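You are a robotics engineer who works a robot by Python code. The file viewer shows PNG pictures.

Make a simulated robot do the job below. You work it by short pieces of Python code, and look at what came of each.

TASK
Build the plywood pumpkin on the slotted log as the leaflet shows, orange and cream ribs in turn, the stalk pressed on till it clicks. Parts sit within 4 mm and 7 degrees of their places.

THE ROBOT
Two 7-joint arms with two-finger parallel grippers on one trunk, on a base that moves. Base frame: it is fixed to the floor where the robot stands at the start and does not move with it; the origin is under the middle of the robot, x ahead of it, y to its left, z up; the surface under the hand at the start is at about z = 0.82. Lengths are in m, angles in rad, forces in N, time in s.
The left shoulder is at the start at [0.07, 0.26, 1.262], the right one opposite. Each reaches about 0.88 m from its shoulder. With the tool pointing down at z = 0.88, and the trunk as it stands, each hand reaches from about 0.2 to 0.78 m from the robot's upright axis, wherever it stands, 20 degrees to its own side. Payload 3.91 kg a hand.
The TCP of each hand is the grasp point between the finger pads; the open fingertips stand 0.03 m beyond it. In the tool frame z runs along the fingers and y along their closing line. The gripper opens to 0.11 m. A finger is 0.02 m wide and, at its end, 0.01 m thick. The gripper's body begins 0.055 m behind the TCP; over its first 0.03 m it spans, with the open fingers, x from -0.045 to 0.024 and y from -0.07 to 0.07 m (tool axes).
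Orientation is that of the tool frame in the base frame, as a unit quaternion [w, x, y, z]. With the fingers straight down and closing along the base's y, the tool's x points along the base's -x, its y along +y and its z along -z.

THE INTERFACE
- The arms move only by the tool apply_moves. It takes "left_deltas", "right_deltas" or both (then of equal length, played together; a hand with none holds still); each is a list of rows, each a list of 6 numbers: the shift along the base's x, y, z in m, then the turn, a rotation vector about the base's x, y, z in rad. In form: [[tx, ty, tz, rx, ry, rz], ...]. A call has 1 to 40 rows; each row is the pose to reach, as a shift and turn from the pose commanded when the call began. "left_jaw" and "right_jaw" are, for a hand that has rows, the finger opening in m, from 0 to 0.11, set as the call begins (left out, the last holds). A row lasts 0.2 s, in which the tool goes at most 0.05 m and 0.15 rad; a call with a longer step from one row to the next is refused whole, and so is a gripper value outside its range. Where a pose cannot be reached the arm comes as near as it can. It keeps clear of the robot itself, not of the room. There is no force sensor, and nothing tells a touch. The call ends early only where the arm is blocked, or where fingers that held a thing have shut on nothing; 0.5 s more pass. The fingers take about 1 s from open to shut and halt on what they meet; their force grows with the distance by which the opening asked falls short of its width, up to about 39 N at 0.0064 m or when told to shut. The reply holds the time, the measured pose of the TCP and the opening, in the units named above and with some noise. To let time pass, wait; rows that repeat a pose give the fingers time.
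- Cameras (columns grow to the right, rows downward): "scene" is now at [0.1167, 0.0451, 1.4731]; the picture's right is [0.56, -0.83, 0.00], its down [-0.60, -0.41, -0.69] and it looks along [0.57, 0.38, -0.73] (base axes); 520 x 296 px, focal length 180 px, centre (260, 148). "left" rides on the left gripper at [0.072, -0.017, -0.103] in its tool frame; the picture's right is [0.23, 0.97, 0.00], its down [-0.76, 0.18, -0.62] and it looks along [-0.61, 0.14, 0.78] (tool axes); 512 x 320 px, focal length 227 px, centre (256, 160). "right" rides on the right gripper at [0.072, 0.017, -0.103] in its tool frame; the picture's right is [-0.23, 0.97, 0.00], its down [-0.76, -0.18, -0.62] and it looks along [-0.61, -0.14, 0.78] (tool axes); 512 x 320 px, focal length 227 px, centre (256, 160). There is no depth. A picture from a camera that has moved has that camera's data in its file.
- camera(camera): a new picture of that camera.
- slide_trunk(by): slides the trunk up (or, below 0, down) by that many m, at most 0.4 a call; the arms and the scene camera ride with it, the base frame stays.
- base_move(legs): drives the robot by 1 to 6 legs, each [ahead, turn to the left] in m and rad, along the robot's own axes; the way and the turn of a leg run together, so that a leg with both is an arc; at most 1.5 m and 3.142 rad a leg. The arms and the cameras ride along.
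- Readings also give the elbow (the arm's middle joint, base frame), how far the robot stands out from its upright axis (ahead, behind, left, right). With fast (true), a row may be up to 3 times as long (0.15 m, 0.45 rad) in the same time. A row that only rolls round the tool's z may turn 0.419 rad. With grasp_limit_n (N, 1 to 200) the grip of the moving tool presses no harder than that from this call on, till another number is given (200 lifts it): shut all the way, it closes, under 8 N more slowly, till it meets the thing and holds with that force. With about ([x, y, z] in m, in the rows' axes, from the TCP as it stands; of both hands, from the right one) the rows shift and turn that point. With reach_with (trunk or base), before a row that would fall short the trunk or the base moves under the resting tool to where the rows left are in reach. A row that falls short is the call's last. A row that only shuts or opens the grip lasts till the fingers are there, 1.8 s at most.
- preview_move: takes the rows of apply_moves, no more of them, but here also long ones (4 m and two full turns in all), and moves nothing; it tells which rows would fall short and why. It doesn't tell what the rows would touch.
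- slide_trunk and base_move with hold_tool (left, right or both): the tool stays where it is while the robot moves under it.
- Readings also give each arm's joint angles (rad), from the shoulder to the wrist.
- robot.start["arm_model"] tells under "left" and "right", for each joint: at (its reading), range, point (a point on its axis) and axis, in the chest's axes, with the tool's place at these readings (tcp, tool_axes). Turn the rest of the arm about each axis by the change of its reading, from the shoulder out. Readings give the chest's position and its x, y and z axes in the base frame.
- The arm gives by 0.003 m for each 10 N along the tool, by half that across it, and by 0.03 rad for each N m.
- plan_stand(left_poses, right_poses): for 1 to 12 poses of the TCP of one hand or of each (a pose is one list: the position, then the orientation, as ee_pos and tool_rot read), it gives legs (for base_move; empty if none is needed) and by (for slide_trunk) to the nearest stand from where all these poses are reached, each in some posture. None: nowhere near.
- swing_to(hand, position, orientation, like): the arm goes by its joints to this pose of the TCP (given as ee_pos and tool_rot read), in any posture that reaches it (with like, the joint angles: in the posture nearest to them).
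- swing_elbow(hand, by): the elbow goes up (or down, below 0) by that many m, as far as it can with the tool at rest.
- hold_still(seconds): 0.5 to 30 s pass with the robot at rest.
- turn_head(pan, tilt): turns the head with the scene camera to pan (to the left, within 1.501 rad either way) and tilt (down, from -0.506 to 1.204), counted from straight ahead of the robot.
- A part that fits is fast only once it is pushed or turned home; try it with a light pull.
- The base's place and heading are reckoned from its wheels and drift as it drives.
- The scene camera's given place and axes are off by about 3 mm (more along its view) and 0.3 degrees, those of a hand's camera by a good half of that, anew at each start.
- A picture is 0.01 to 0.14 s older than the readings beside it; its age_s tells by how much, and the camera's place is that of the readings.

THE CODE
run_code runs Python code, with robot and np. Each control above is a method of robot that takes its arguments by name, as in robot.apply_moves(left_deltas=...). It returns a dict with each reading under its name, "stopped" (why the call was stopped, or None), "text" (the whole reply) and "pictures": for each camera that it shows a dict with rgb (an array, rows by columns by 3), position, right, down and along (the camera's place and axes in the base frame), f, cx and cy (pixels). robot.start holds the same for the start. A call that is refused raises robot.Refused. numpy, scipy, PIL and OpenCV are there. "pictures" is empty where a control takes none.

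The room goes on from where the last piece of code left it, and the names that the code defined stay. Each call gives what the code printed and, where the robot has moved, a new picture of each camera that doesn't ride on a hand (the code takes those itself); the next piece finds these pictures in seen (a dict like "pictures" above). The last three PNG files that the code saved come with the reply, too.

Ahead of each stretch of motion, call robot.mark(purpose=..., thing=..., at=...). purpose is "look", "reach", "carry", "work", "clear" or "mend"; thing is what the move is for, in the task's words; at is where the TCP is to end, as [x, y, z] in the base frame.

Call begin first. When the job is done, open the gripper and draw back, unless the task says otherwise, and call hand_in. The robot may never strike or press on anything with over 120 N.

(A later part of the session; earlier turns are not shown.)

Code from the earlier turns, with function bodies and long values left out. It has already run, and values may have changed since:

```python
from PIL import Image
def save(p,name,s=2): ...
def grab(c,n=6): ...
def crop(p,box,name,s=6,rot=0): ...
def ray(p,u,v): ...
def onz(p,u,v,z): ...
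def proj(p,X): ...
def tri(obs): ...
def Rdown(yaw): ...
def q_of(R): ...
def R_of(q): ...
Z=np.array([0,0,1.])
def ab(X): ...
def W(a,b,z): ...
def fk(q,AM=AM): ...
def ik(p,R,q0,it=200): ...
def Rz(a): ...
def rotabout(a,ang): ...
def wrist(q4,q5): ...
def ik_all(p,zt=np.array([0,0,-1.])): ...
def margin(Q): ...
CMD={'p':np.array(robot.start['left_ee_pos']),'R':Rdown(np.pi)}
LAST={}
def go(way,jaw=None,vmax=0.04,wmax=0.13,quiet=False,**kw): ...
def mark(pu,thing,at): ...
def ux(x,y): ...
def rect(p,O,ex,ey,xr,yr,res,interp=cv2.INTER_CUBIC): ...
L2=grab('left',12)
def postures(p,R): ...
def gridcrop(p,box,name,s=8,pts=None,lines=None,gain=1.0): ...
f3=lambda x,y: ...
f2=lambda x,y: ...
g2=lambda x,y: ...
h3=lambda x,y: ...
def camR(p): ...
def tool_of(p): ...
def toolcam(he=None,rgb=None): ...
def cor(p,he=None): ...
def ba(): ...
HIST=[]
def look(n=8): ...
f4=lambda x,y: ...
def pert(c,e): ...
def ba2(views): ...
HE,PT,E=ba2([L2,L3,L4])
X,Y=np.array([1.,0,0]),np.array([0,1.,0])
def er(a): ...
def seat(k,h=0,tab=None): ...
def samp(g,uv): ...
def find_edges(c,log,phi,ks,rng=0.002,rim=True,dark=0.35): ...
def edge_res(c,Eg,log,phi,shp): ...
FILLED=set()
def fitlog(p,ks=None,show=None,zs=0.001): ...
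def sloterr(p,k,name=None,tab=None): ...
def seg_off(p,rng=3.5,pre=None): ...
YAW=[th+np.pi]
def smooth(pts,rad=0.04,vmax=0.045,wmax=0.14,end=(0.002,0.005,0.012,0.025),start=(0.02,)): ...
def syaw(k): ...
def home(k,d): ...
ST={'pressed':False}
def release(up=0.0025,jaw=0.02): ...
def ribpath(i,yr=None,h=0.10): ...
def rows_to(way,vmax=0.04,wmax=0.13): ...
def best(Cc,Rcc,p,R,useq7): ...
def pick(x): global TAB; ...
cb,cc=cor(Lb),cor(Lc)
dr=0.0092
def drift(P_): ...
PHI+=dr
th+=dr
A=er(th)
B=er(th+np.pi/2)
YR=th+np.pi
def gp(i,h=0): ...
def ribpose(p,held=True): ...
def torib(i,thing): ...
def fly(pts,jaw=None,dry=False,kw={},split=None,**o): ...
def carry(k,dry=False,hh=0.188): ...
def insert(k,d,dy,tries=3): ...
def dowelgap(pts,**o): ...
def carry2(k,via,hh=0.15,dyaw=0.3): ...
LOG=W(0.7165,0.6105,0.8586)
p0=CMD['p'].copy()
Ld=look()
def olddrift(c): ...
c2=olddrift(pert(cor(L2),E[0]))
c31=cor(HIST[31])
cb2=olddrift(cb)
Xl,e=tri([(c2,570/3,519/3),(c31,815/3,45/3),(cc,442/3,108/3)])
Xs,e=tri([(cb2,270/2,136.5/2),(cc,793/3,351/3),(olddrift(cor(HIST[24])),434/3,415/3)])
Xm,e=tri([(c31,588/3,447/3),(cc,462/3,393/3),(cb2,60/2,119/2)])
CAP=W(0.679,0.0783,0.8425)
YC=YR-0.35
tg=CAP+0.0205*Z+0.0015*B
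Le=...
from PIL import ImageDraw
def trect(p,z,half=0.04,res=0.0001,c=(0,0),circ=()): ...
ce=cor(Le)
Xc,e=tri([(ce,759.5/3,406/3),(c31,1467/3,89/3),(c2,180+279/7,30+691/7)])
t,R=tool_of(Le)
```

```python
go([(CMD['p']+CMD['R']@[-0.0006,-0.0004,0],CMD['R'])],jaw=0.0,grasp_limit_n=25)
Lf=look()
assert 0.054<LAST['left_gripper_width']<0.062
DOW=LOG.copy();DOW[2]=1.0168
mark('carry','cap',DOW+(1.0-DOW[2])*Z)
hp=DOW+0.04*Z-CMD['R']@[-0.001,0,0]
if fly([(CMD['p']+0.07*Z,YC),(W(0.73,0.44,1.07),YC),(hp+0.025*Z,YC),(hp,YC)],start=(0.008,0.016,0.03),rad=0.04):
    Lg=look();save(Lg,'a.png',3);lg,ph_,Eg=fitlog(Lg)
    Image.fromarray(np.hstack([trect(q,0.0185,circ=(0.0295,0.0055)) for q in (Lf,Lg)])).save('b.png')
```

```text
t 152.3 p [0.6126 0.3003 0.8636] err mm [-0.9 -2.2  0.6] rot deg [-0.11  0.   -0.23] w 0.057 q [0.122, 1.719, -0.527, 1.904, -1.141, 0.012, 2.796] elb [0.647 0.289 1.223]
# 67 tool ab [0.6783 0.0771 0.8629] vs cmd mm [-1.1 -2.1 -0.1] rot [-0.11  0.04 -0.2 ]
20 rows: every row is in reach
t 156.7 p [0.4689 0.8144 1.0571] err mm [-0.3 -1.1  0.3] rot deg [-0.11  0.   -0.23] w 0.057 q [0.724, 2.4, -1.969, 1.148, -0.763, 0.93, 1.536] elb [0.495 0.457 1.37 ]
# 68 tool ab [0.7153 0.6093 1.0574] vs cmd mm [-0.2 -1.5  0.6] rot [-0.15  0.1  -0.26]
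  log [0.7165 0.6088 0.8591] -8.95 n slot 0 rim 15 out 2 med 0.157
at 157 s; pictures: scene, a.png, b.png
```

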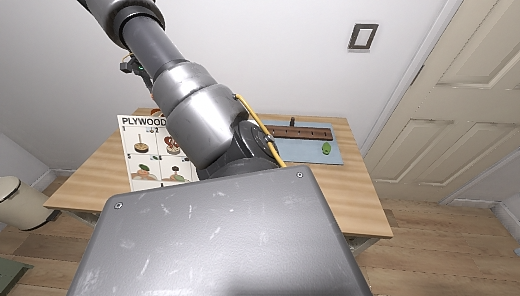

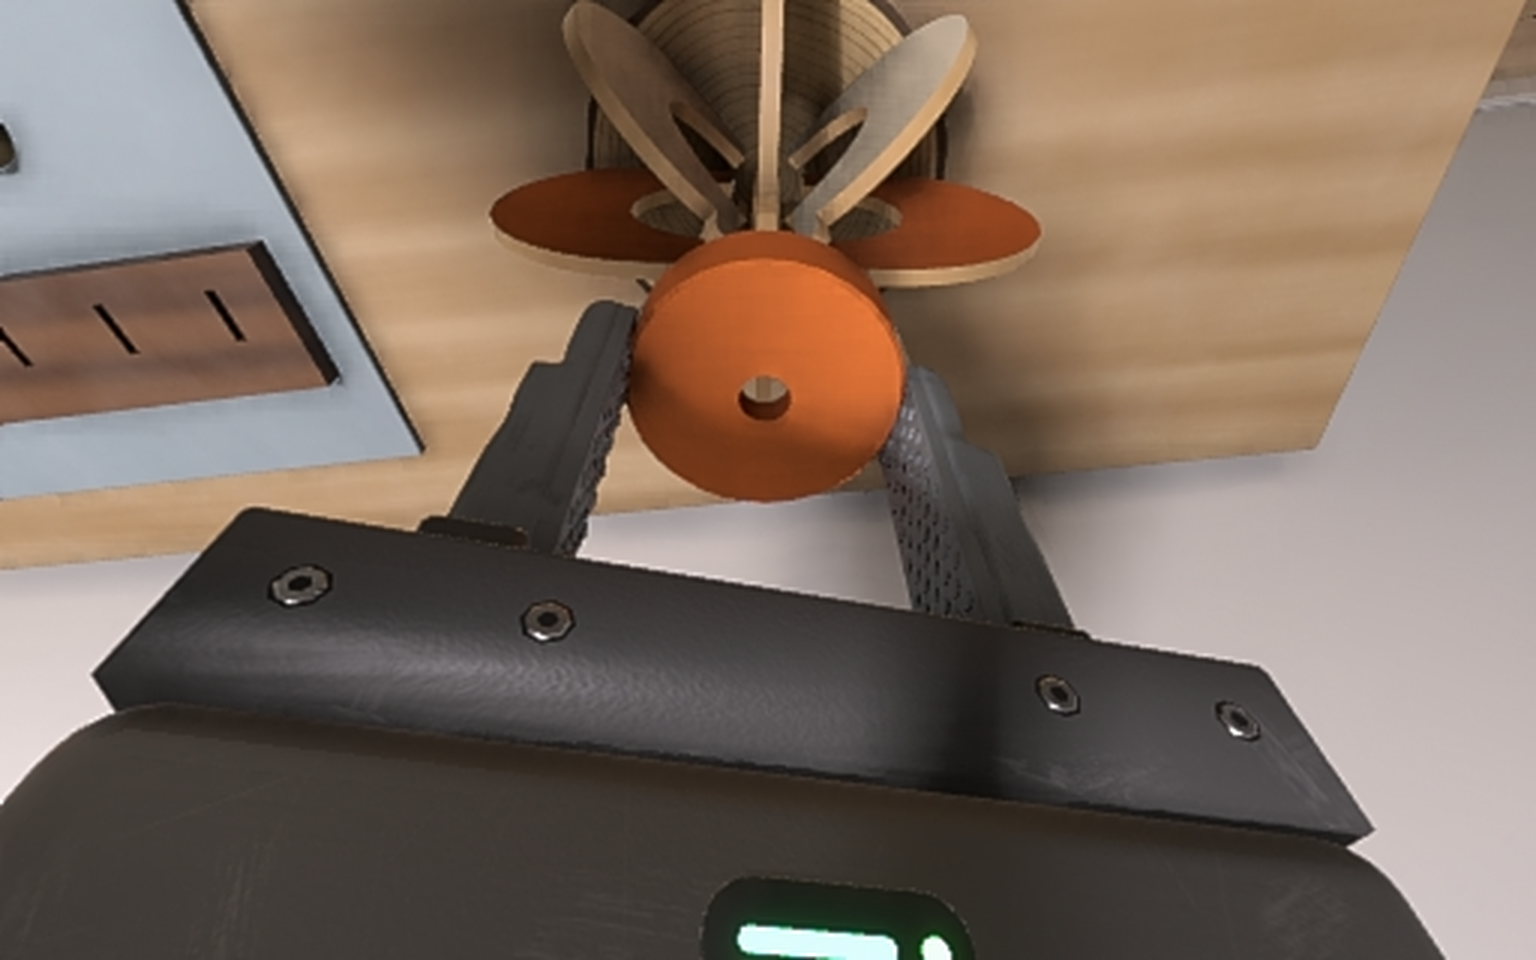

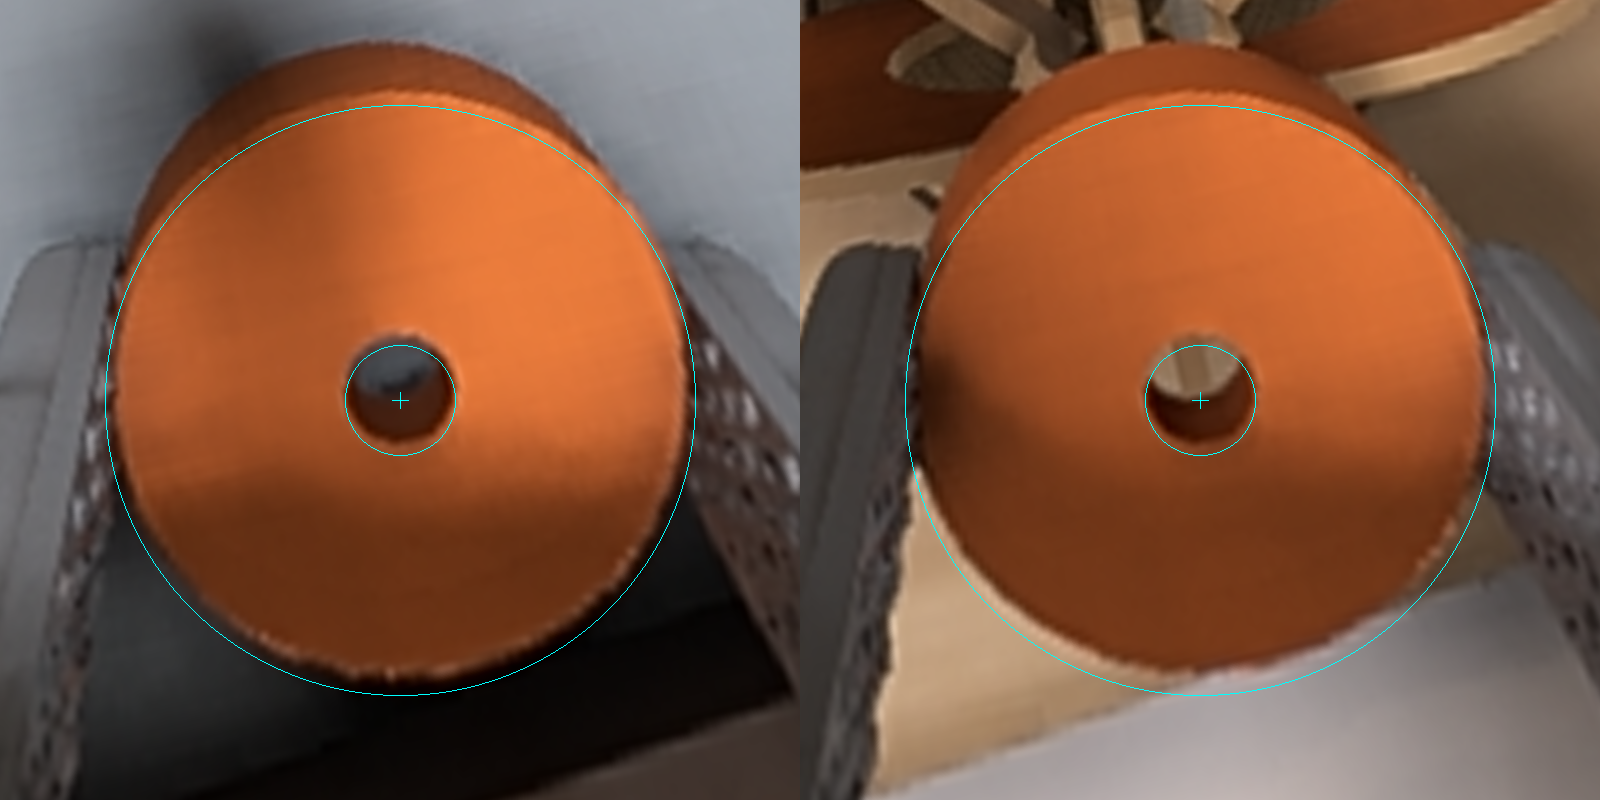

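```python
def dowerr(p,hole,name=None):
    lg,ph_,Eg=fitlog(p);t,R=tool_of(p);tip=lg+(1.0168-0.8586)*Z
    d=tip-(t+R@hole);print('  dowel tip - hole, tool axes mm',np.round(R.T@d*1000,2))
    if name: gridcrop(p,(140,0,380,190),name,6,pts=list(Eg[:,2:])+[proj(cor(p),tip)])
    return d
HOLE=np.array([0.0004,0.0002,0.0202])
d=dowerr(Lg,HOLE)
dl=d*[0.75,0.75,0]
go([(CMD['p']+dl-0.005*Z,CMD['R']),(CMD['p']+dl+(d[2]-0.002)*Z,CMD['R'])],vmax=0.005)
p=look();d=dowerr(p,HOLE,'a.png')
```

```text
log [0.7165 0.6088 0.8591] -8.95 n slot 0 rim 15 out 2 med 0.157
  dowel tip - hole, tool axes mm [-1.74 -0.19 19.93]
t 158.4 p [0.472  0.8154 1.0339] err mm [ 1.5  0.1 -1. ] rot deg [-0.11  0.   -0.23] w 0.057 q [0.771, 2.382, -1.986, 1.159, -0.759, 0.88, 1.546] elb [0.496 0.462 1.358]
# 69 tool ab [0.7179 0.6103 1.0341] vs cmd mm [ 1.2  0.1 -0.7] rot [-0.05  0.05 -0.28]
  log [0.7169 0.6105 0.8586] -8.95 n slot 0 rim 11 out 0 med 0.089
  dowel tip - hole, tool axes mm [ 0.57 -0.38 -2.9 ]
at 158 s; pictures: scene, a.png
```

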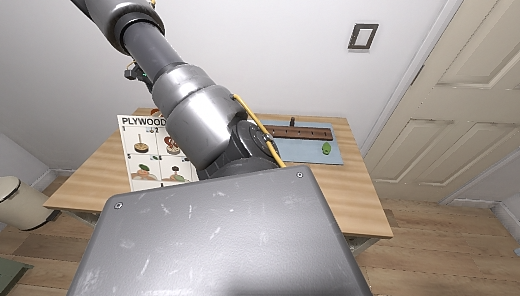

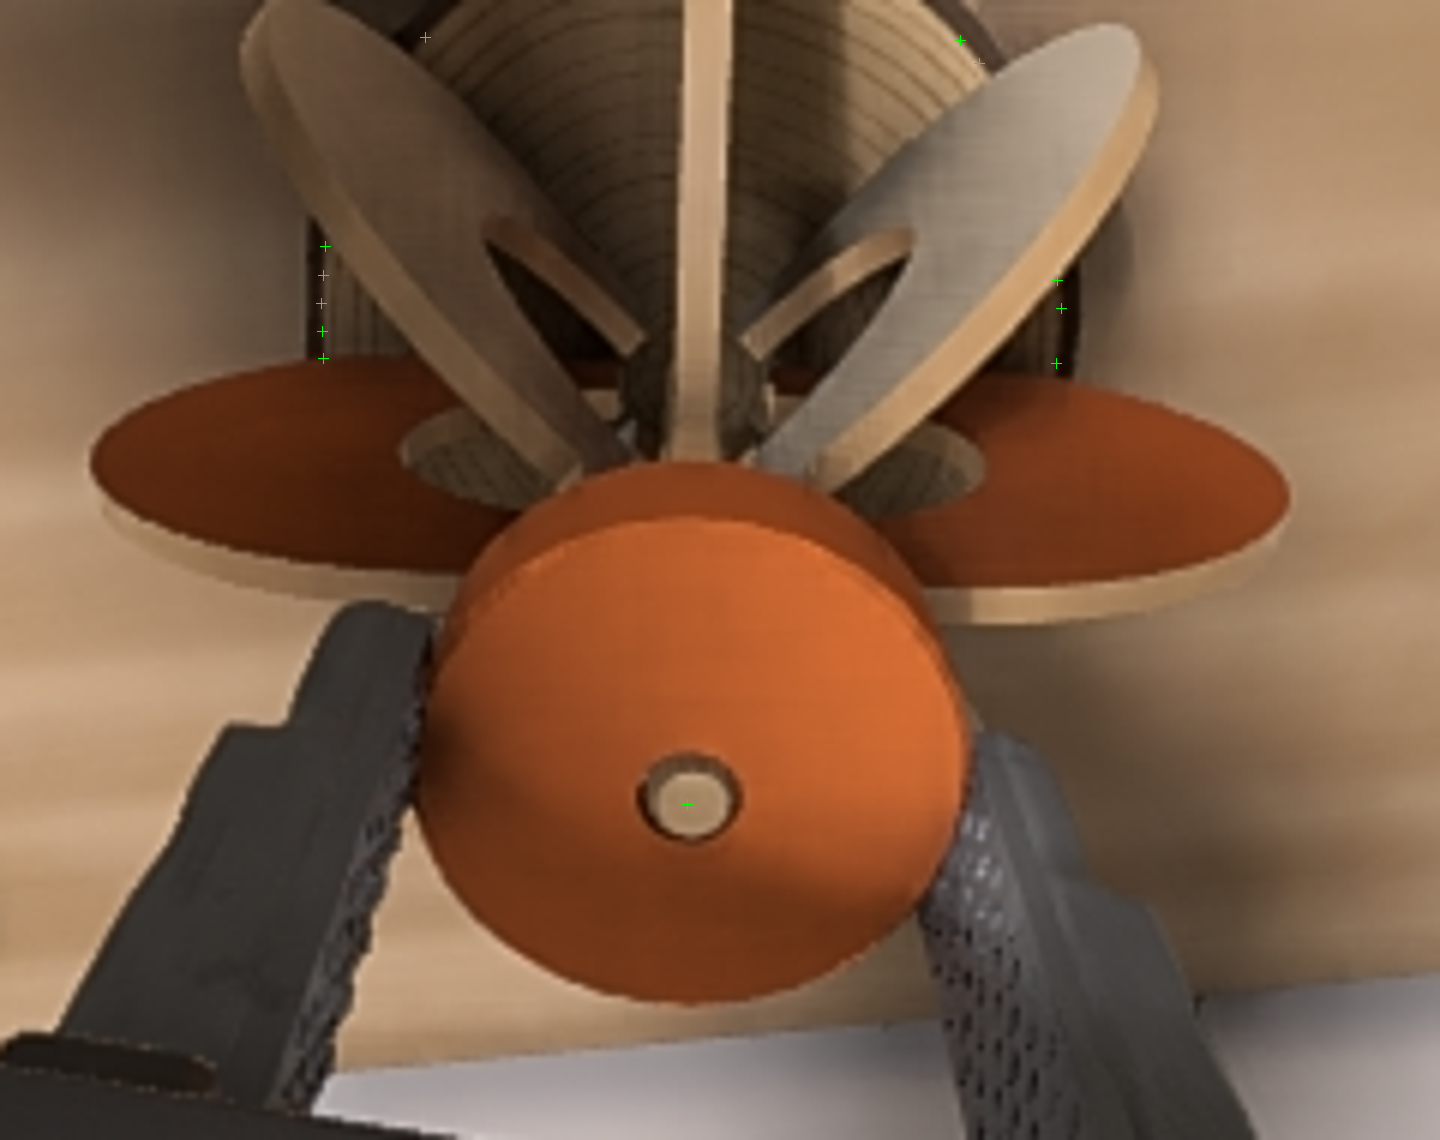

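```python
tg=CMD['p']+d*[0.4,0.4,0];tg[2]=0.9995
go([(tg+0.012*Z,CMD['R']),(tg+0.008*Z,CMD['R']),(tg+0.004*Z,CMD['R']),(tg,CMD['R'])],vmax=0.008)
p=look();d=dowerr(p,HOLE,'a.png');Lh=p
Image.fromarray(np.hstack([trect(q,0.0202,circ=(0.029,0.0055)) for q in (Lg,Lh)])).save('b.png')
```

```text
t 159.9 p [0.4706 0.8159 1.0016] err mm [0.3 0.8 2.1] rot deg [-0.12 -0.11 -0.23] w 0.057 q [0.846, 2.363, -2.021, 1.169, -0.75, 0.813, 1.553] elb [0.499 0.473 1.34 ]
# 70 tool ab [0.7151 0.609  1.0004] vs cmd mm [-1.4 -1.2  0.9] rot [-0.11 -0.14 -0.27]
  log [0.7146 0.6087 0.8581] -8.95 n slot 0 rim 9 out 2 med 0.121
  dowel tip - hole, tool axes mm [ -0.13  -0.64 -36.07]
at 160 s; pictures: scene, a.png, b.png
```

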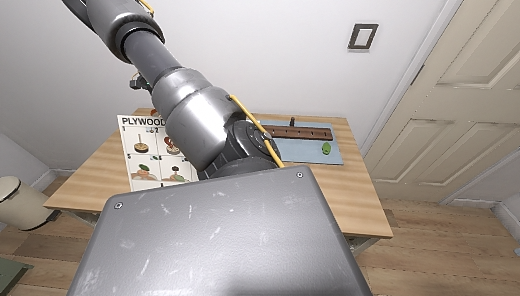

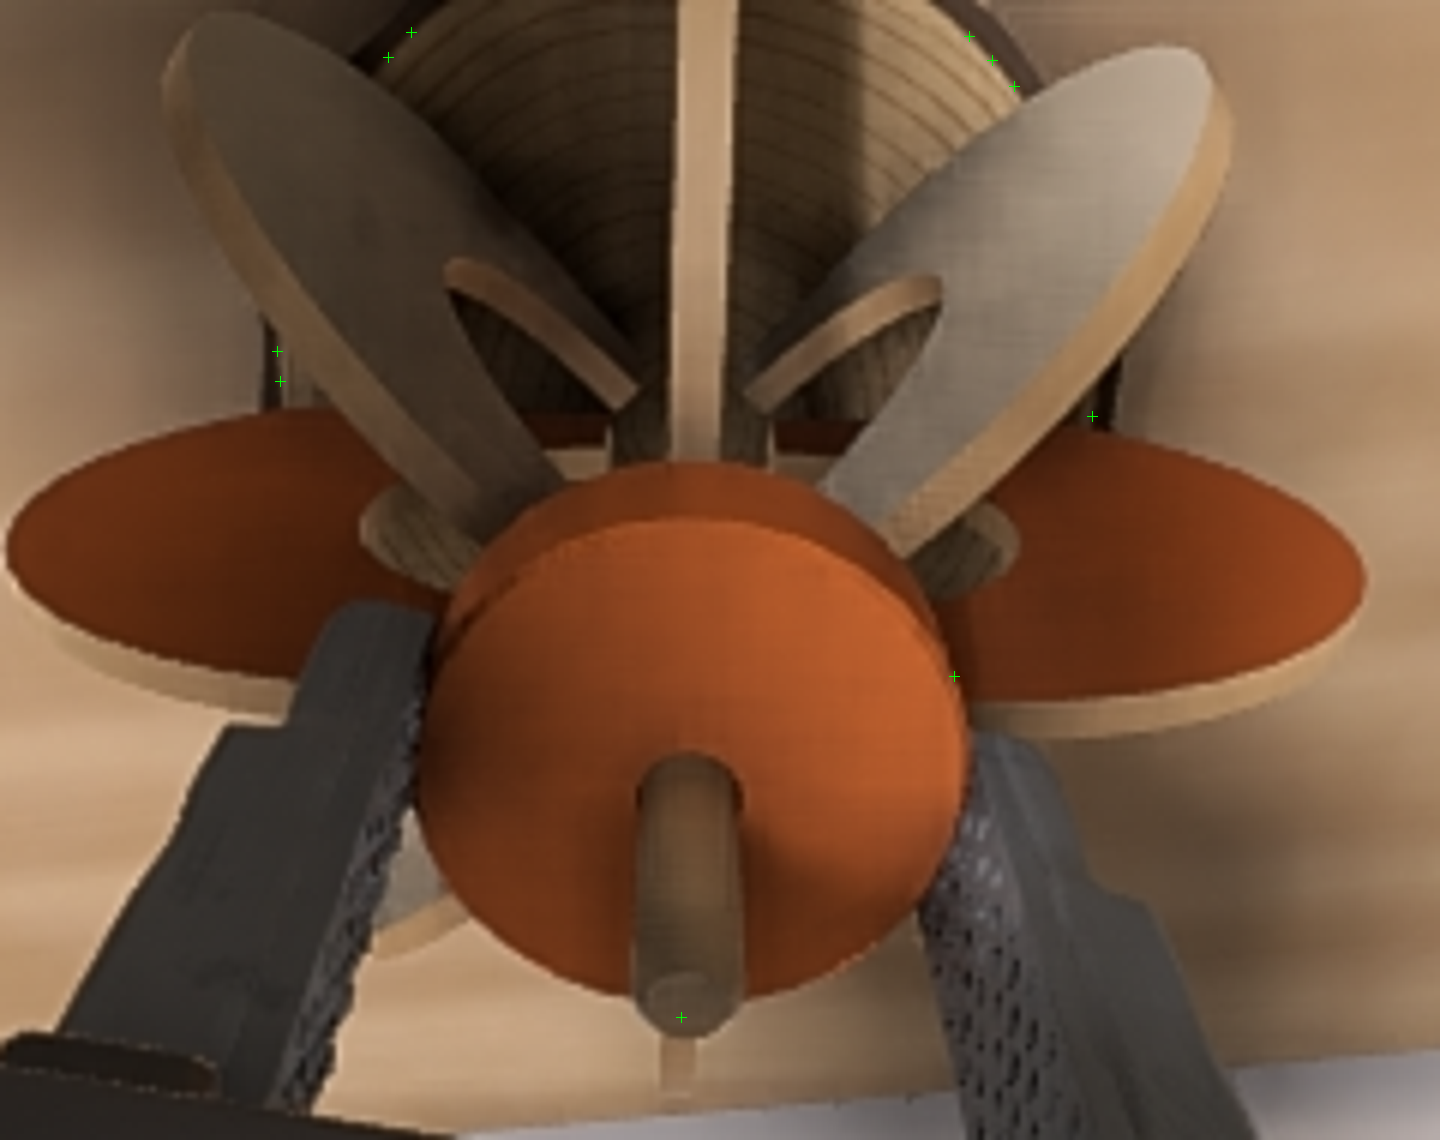

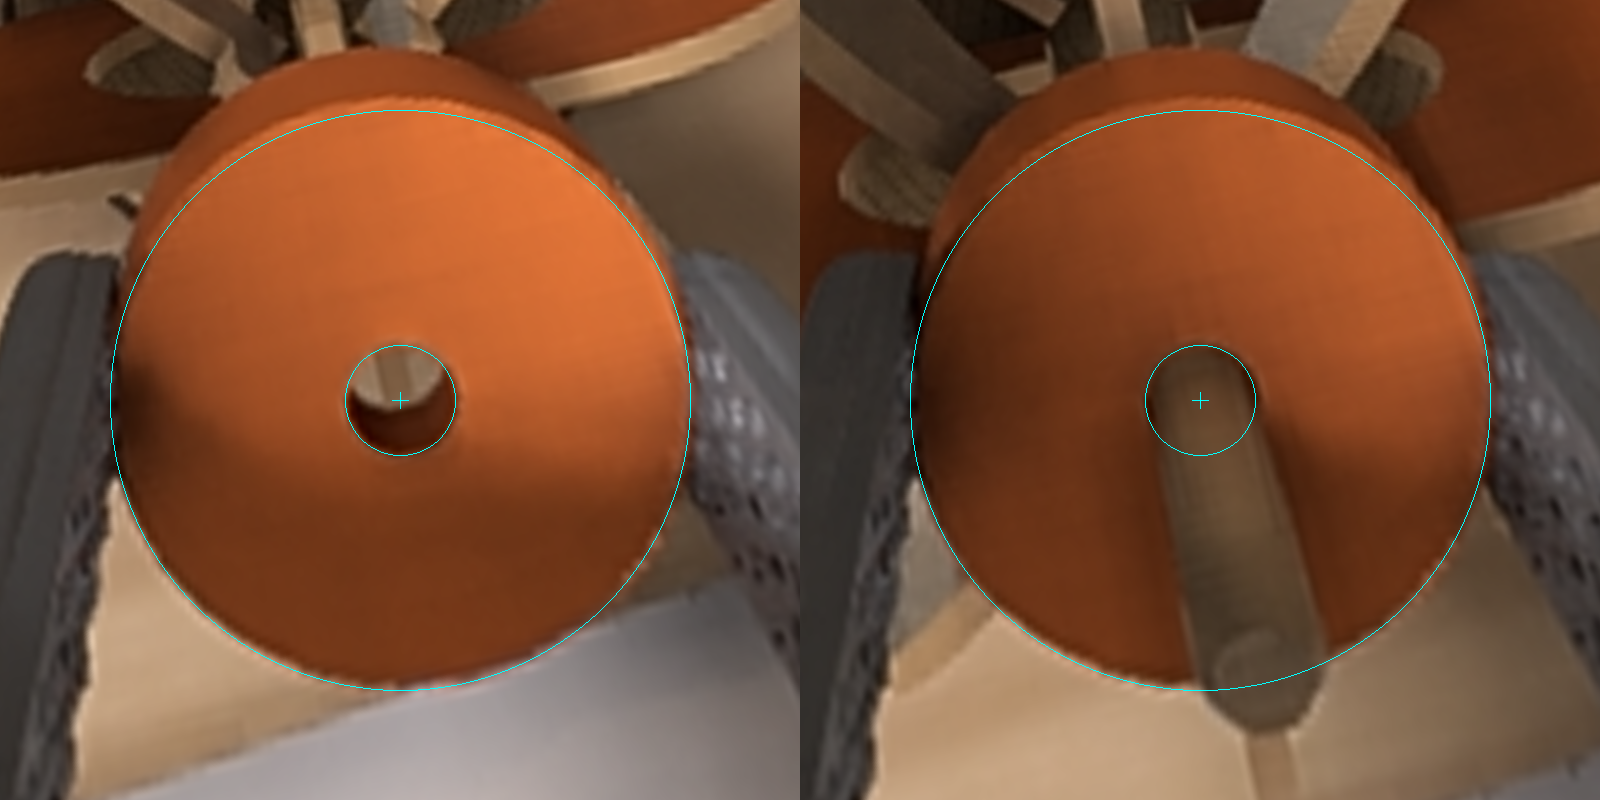

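```python
mark('work','cap',CMD['p'])
go([(CMD['p']-0.003*Z,CMD['R'])])
p=look();d=dowerr(p,HOLE)
Image.fromarray(np.hstack([trect(q,0.0202,circ=(0.029,0.0055)) for q in (Lh,p)])).save('b.png')
ce=cor(Le)
Xl,e=tri([(ce,156/3,550/3),(c31,815/3,45/3),(cc,442/3,108/3)]);print('leaf tip',ab(Xl),e)
Image.fromarray(np.hstack([rect(c,W(0.675,-0.085,0.835),-B,A,(-0.04,0.04),(-0.055,0.055),0.00015) for c in (c2,ce,cc)])).save('a.png')
```

```text
t 160.4 p [0.4704 0.8158 1.0015] err mm [0.1 0.7 5. ] rot deg [-0.   -0.11 -0.23] w 0.057 q [0.848, 2.363, -2.021, 1.169, -0.75, 0.808, 1.553] elb [0.499 0.475 1.34 ]
# 71 tool ab [0.7164 0.61   1.0019] vs cmd mm [-0.1 -0.2  5.4] rot [-0.06 -0.21 -0.24]
  log [0.7159 0.6098 0.8599] -8.95 n slot 0 rim 8 out 2 med 0.084
  dowel tip - hole, tool axes mm [ -0.09  -0.54 -36.44]
leaf tip [ 0.7085 -0.0882  0.8331] [array([ 0.4, -0.5]), array([ 0.8, -0.5]), array([-0.4,  0.6])]
at 160 s; pictures: scene, b.png, a.png
```

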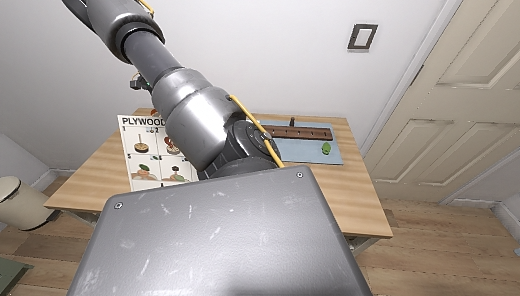

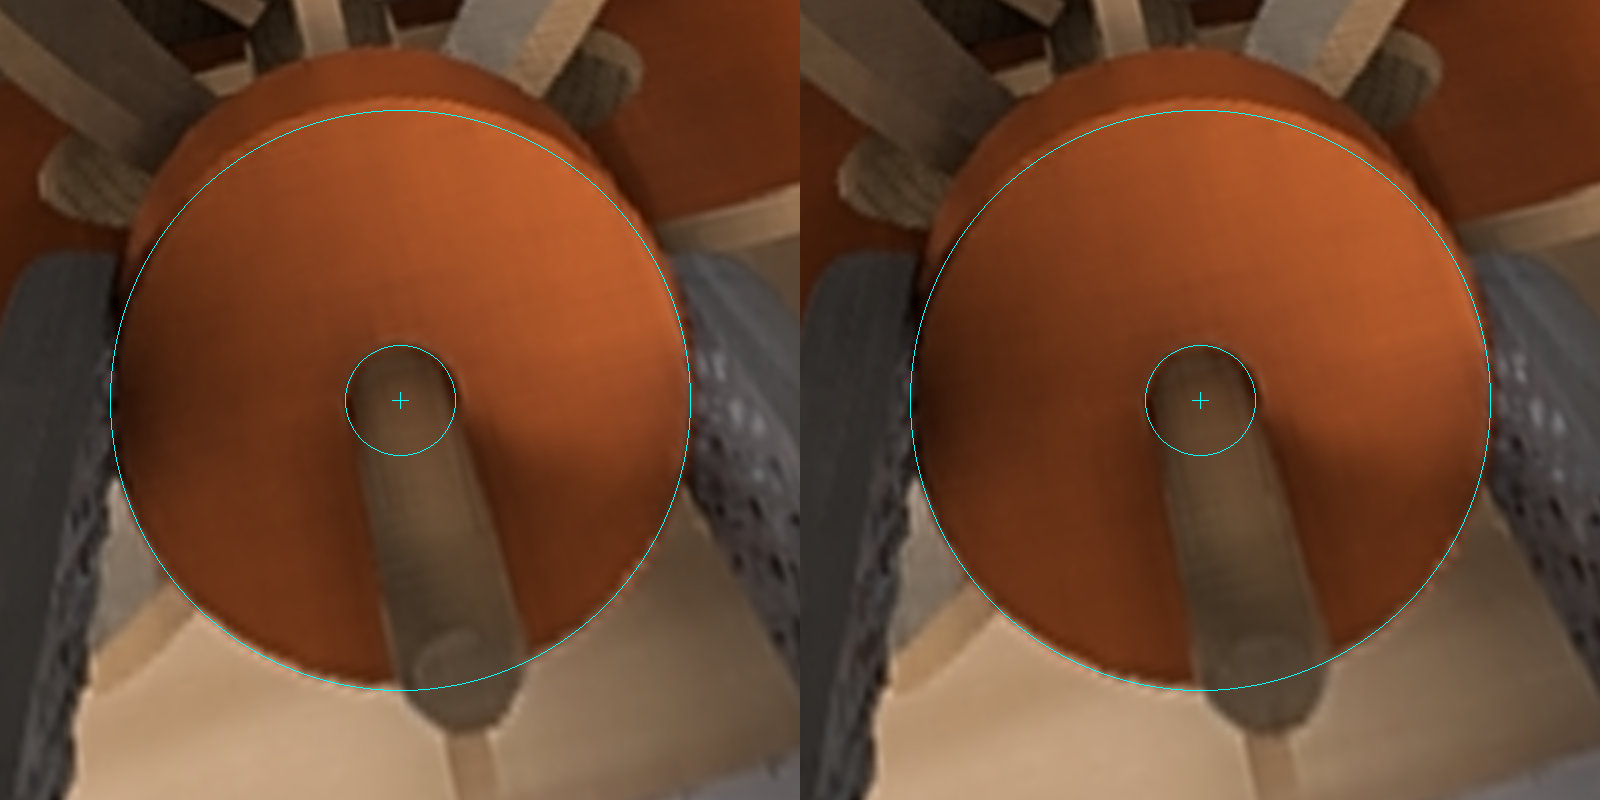

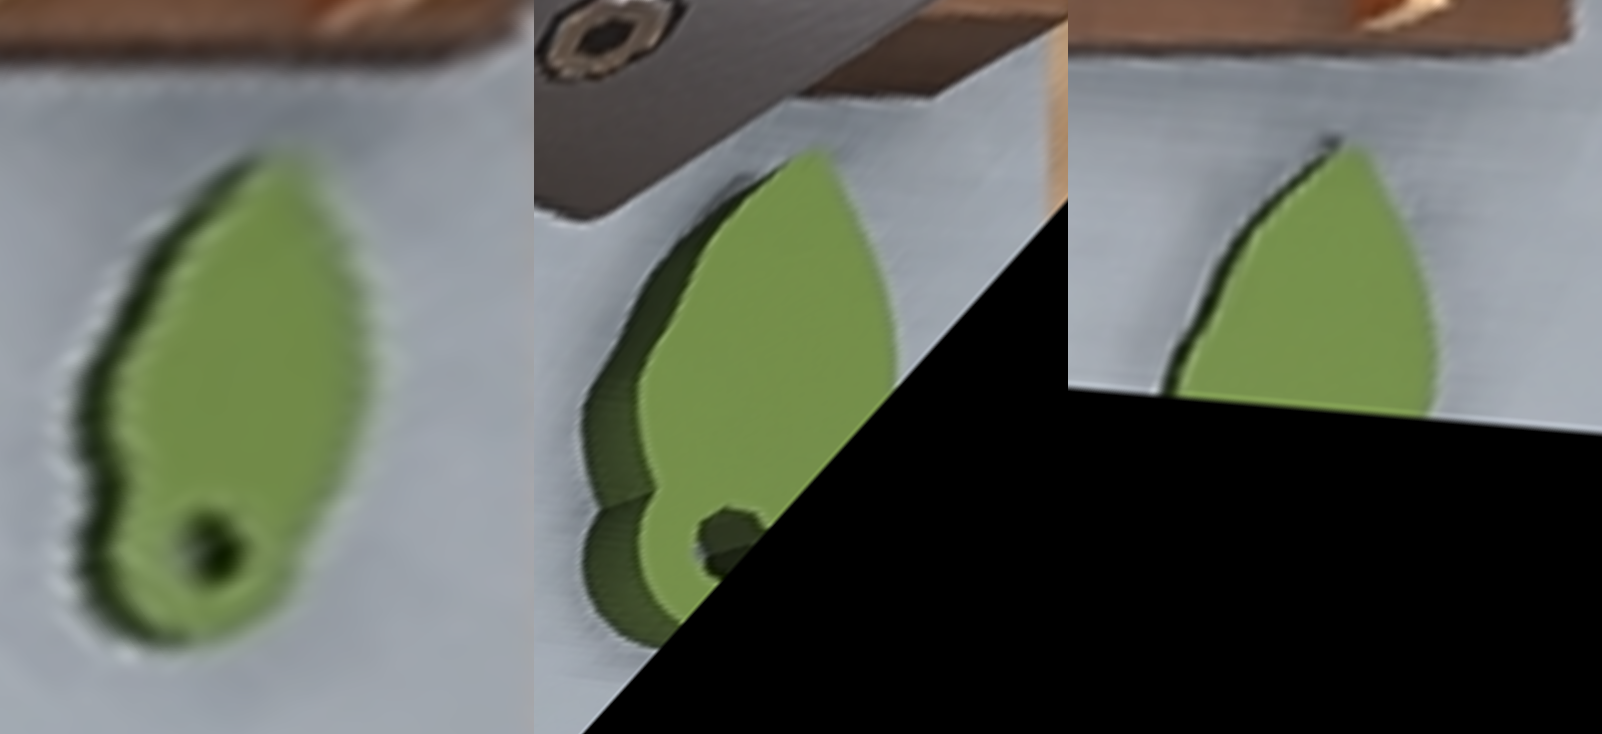

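```python
release(0.0045,jaw=0.072)
LH=W(0.6485,-0.0749,0.835);la=th+np.radians(-12.3);YL=la+np.pi;ST['thing']='leaf'
tg=LH+0.024*er(la)+0.0012*B;tg[2]=0.868
p0=CMD['p'].copy();p0[2]=1.085
mark('reach','leaf',[tg[0],tg[1],0.8595])
if fly([(p0,YAW[0]),(W(0.73,0.42,1.07),YAW[0]),(tg+0.09*Z,YL),(tg,YL)],end=(0.004,0.012,0.025),rad=0.04):
    Li=look();save(Li,'a.png',3);zt=tool_of(Li)[0][2]-0.835
    Image.fromarray(np.hstack([trect(Li,zt,0.05,0.000125),trect(Li,zt+0.007,0.05,0.000125)])).save('b.png')
```

```text
t 161.3 p [0.4705 0.8139 1.0007] err mm [ 0.2 -1.2 -0.3] rot deg [-0.   -0.11 -0.23] w 0.072 q [0.846, 2.37, -2.014, 1.183, -0.752, 0.799, 1.557] elb [0.495 0.473 1.341]
22 rows: left hand would fall short: row 17, 18, 19, 20, 21, 22 (row 17: joint 5, 7 at its end (1 is at the shoulder); short by 0.008 m and 0.0 rad; another posture of the arm reaches the last pose; with reach_with the robot looks for a place from which the rows are in reach)
at 161 s; pictures: scene
```

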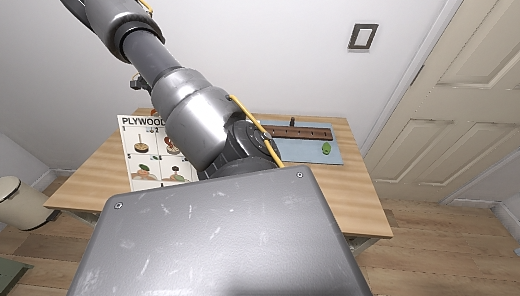

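```python
for dy_ in (-0.06,-0.12,-0.18,-0.26,-np.pi):
    print(dy_);fly([(p0,YAW[0]),(W(0.73,0.42,1.07),YAW[0]+dy_*0.25),(tg+0.09*Z,YL+dy_),(tg-0.009*Z,YL+dy_)],end=(0.004,0.012,0.025),rad=0.04,dry=True)
```

```text
-0.06
22 rows: left hand would fall short: row 21, 22 (row 21: joint 1, 7 at its end (1 is at the shoulder); short by 0.009 m and 0.0 rad; another posture of the arm reaches the last pose; with reach_with the robot looks for a place from which the rows are in reach)
-0.12
22 rows: every row is in reach
-0.18
22 rows: every row is in reach
-0.26
22 rows: every row is in reach
-3.141592653589793
28 rows: every row is in reach
at 161 s; pictures: scene
```

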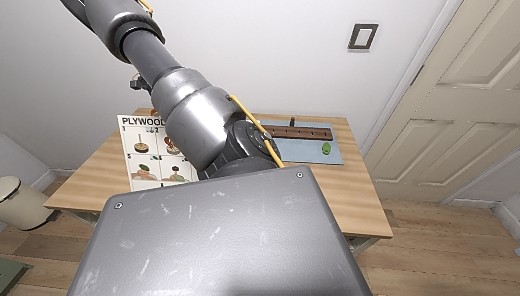

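```python
dy_=-0.135
mark('reach','leaf',[tg[0],tg[1],0.8595])
if fly([(p0,YAW[0]),(W(0.73,0.42,1.07),YAW[0]+dy_*0.25),(tg+0.09*Z,YL+dy_),(tg,YL+dy_)],end=(0.004,0.012,0.025),rad=0.04):
    Li=look();save(Li,'a.png',3);zt=tool_of(Li)[0][2]-0.835;print(zt)
    Image.fromarray(np.hstack([trect(Li,zt,0.05,0.000125),trect(Li,zt+0.007,0.05,0.000125)])).save('b.png')
```

```text
22 rows: every row is in reach
t 166.1 p [0.6606 0.1499 0.8675] err mm [ 1.1 -1.2 -0.5] rot deg [ 0.    0.11 -0.25] w 0.072 q [-1.038, 2.075, 0.489, 1.639, -0.951, 0.208, 3.011] elb [0.639 0.122 1.26 ]
# 72 tool ab [ 0.672  -0.0806  0.8677] vs cmd mm [ 0.  -1.8 -0.3] rot [-0.08 -0.1  -0.16]
0.03273905453113679
at 166 s; pictures: scene, a.png, b.png
```

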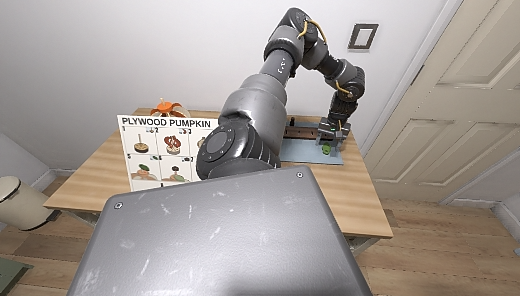

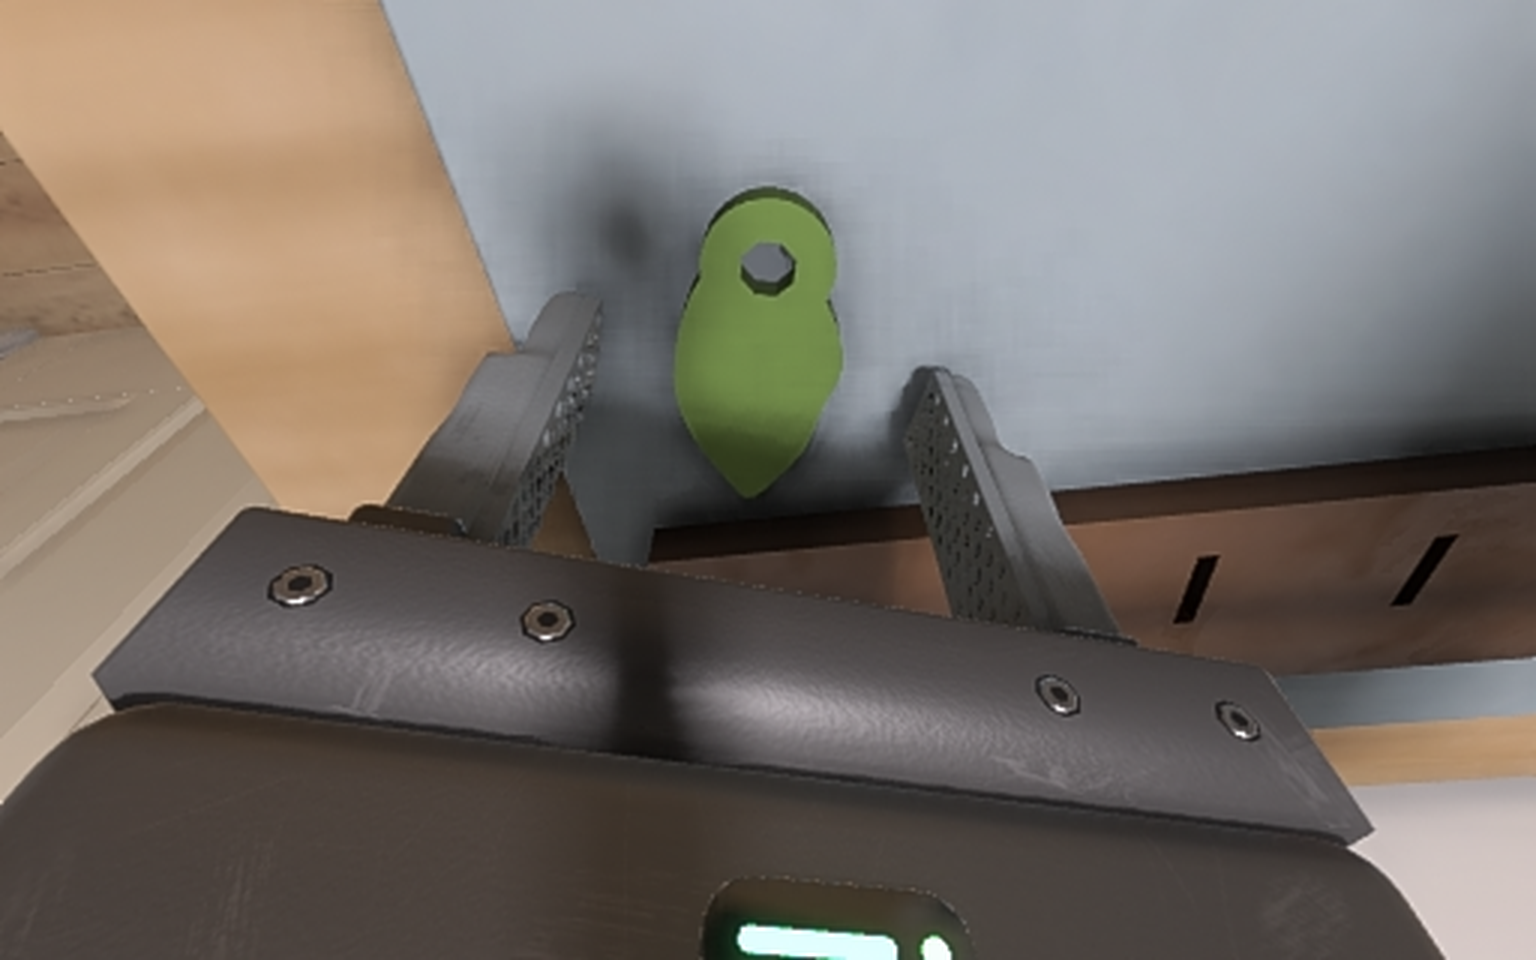

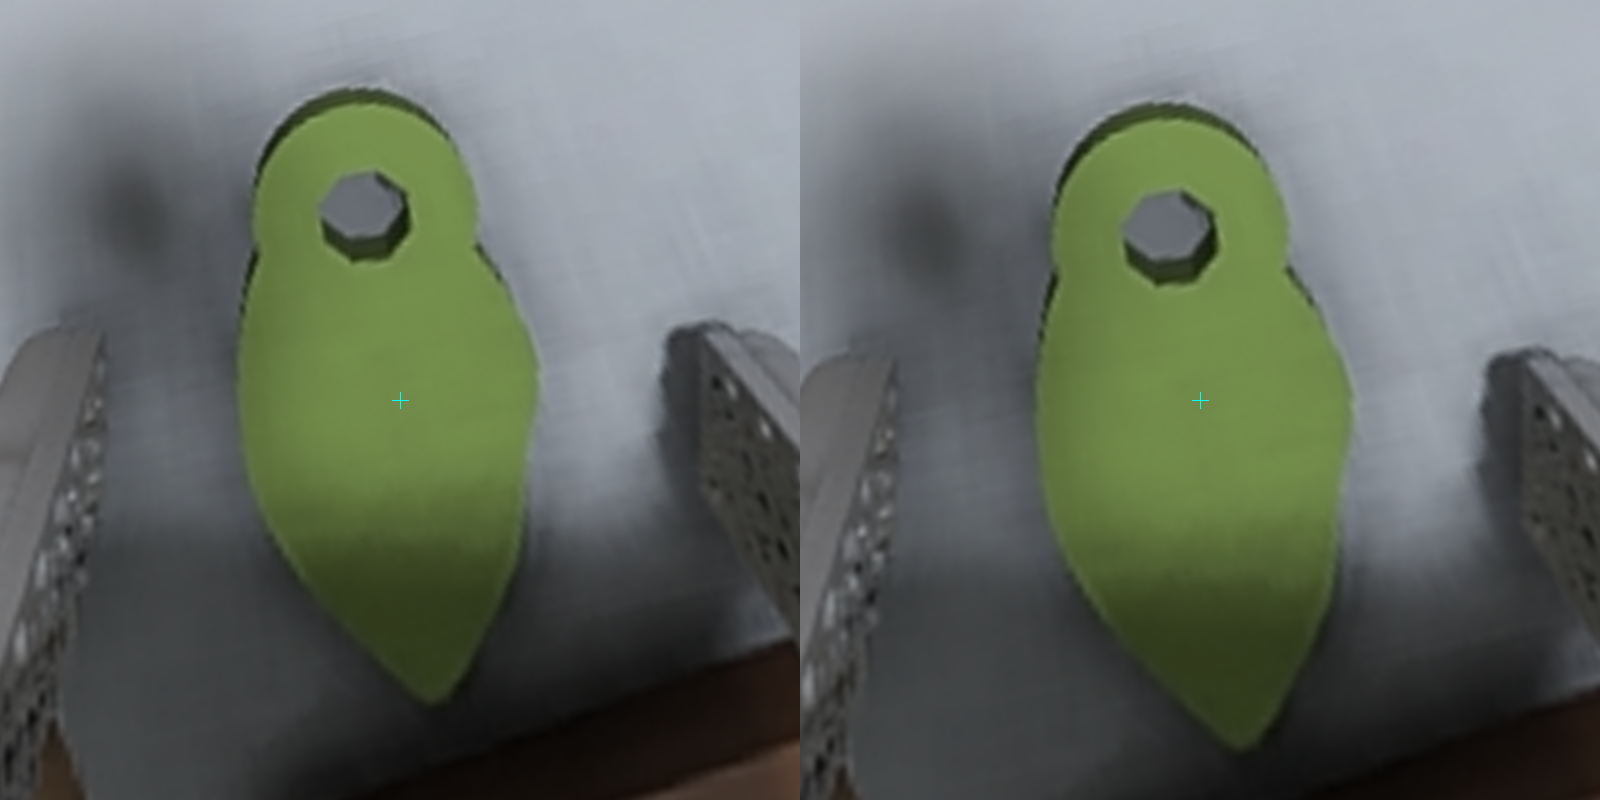

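```python
go([(CMD['p']+CMD['R']@[0.001,-0.0012,0.0083],CMD['R'])],jaw=0.05,vmax=0.005)
go([(CMD['p'],CMD['R'])],jaw=0.0,grasp_limit_n=25)
Lj=look()
assert 0.033<LAST['left_gripper_width']<0.04
mark('carry','leaf',DOW+0.024*er(PHI-np.radians(120)))
go([(CMD['p']+0.008*Z,CMD['R']),(CMD['p']+0.04*Z,CMD['R'])],vmax=0.02)
Lk=look()
Image.fromarray(np.hstack([trect(q,0.0245,0.05,0.000125) for q in (Lj,Lk)])).save('b.png')
```

```text
t 167.3 p [0.6587 0.1501 0.8595] err mm [ 0.2  0.2 -0.2] rot deg [ 0.    0.23 -0.25] w 0.0502 q [-1.068, 2.068, 0.515, 1.634, -0.953, 0.197, 3.007] elb [0.642 0.121 1.252]
t 168.4 p [0.6588 0.15   0.859 ] err mm [ 0.3  0.1 -0.7] rot deg [ 0.    0.23 -0.25] w 0.0363 q [-1.07, 2.068, 0.515, 1.632, -0.951, 0.199, 3.005] elb [0.642 0.121 1.252]
# 73 tool ab [ 0.6713 -0.0806  0.8601] vs cmd mm [ 0.7 -1.   0.4] rot [ 0.03  0.15 -0.26]
t 169.6 p [0.6592 0.1481 0.8999] err mm [ 0.7 -1.8  0.2] rot deg [ 0.    0.23 -0.25] w 0.0363 q [-0.953, 2.061, 0.504, 1.662, -1.044, 0.236, 3.004] elb [0.641 0.132 1.269]
# 74 tool ab [ 0.6693 -0.0818  0.8996] vs cmd mm [-1.3 -2.2 -0.1] rot [-0.01  0.19 -0.13]
at 170 s; pictures: scene, b.png
```

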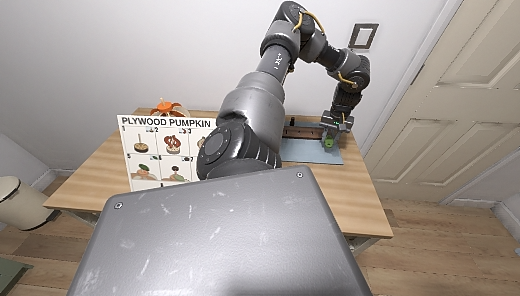

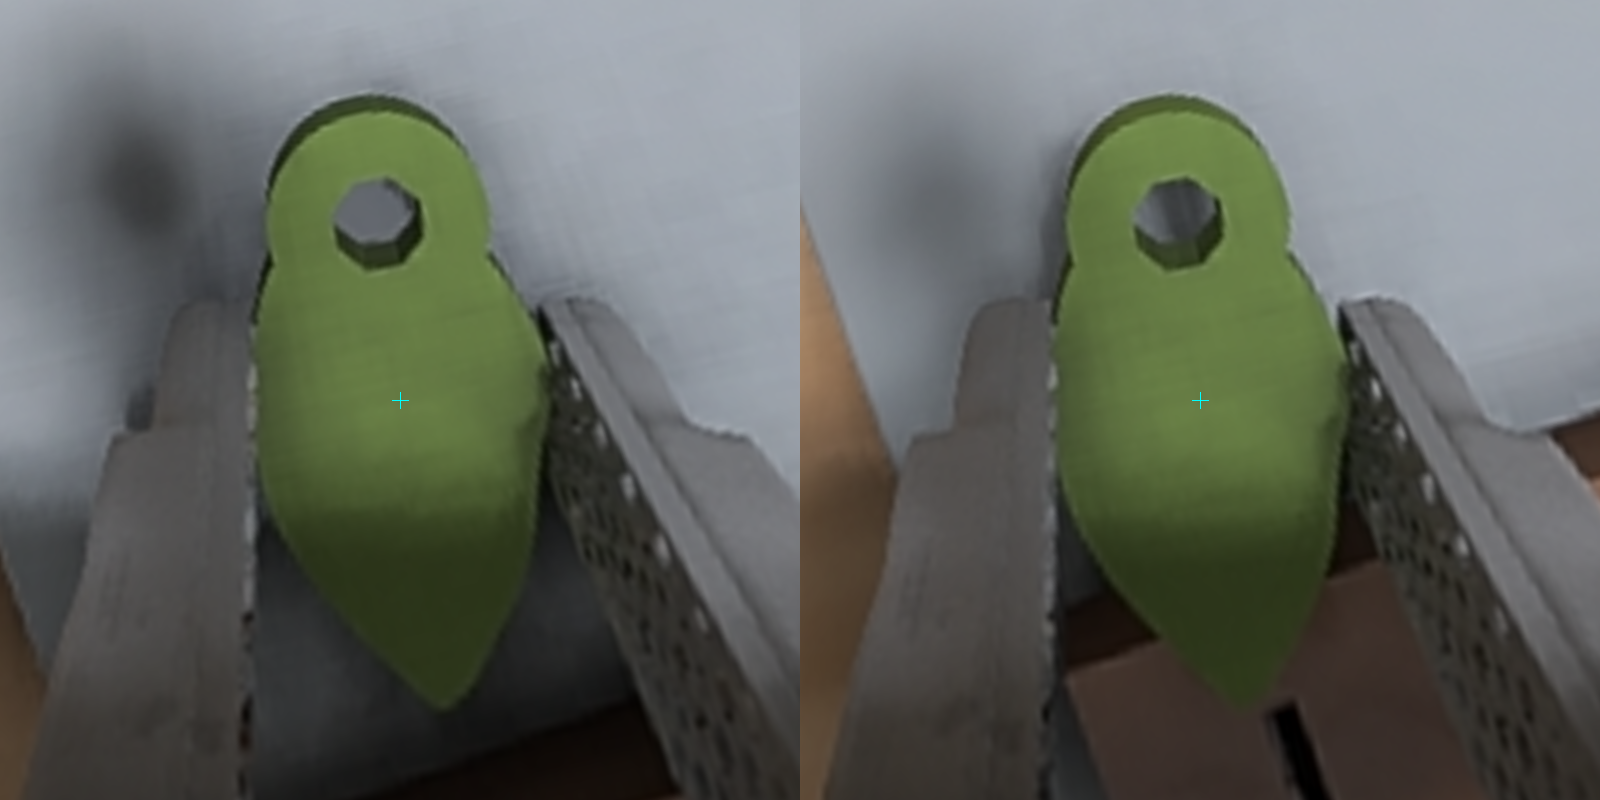

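```python
HOLE=np.array([0.0221,-0.00275,0.0245]);DOW=W(0.7164,0.6103,1.016)
YF=PHI+np.radians(52.4);hp=DOW+0.0125*Z-Rdown(YF)@HOLE
if fly([(CMD['p']+0.05*Z,YAW[0]-0.03),(W(0.735,0.46,1.075),YF+0.25),(hp+0.02*Z,YF),(hp,YF)],rad=0.04,end=(0.002,0.005,0.012,0.025)):
    p=look();d=dowerr(p,HOLE,'a.png')
    Image.fromarray(np.hstack([trect(p,z_,0.02,0.00005,c=HOLE[:2],circ=(r_,)) for z_,r_ in ((0.0245,0.0055),(0.037,0.00375))])).save('b.png')
```

```text
21 rows: every row is in reach
t 174.1 p [0.4617 0.7935 1.0542] err mm [-0.9 -0.8  1.2] rot deg [-0.28  0.23 -0.12] w 0.0363 q [0.674, 2.452, -1.967, 1.309, -0.642, 0.874, -0.368] elb [0.479 0.451 1.39 ]
# 75 tool ab [0.7027 0.5917 1.0534] vs cmd mm [ 0.4 -1.4  0.4] rot [-0.1   0.33 -0.09]
  log [0.7161 0.6099 0.8592] -8.95 n slot 0 rim 11 out 1 med 0.135
  dowel tip - hole, tool axes mm [ 0.34 -1.24 11.48]
at 174 s; pictures: scene, a.png, b.png
```

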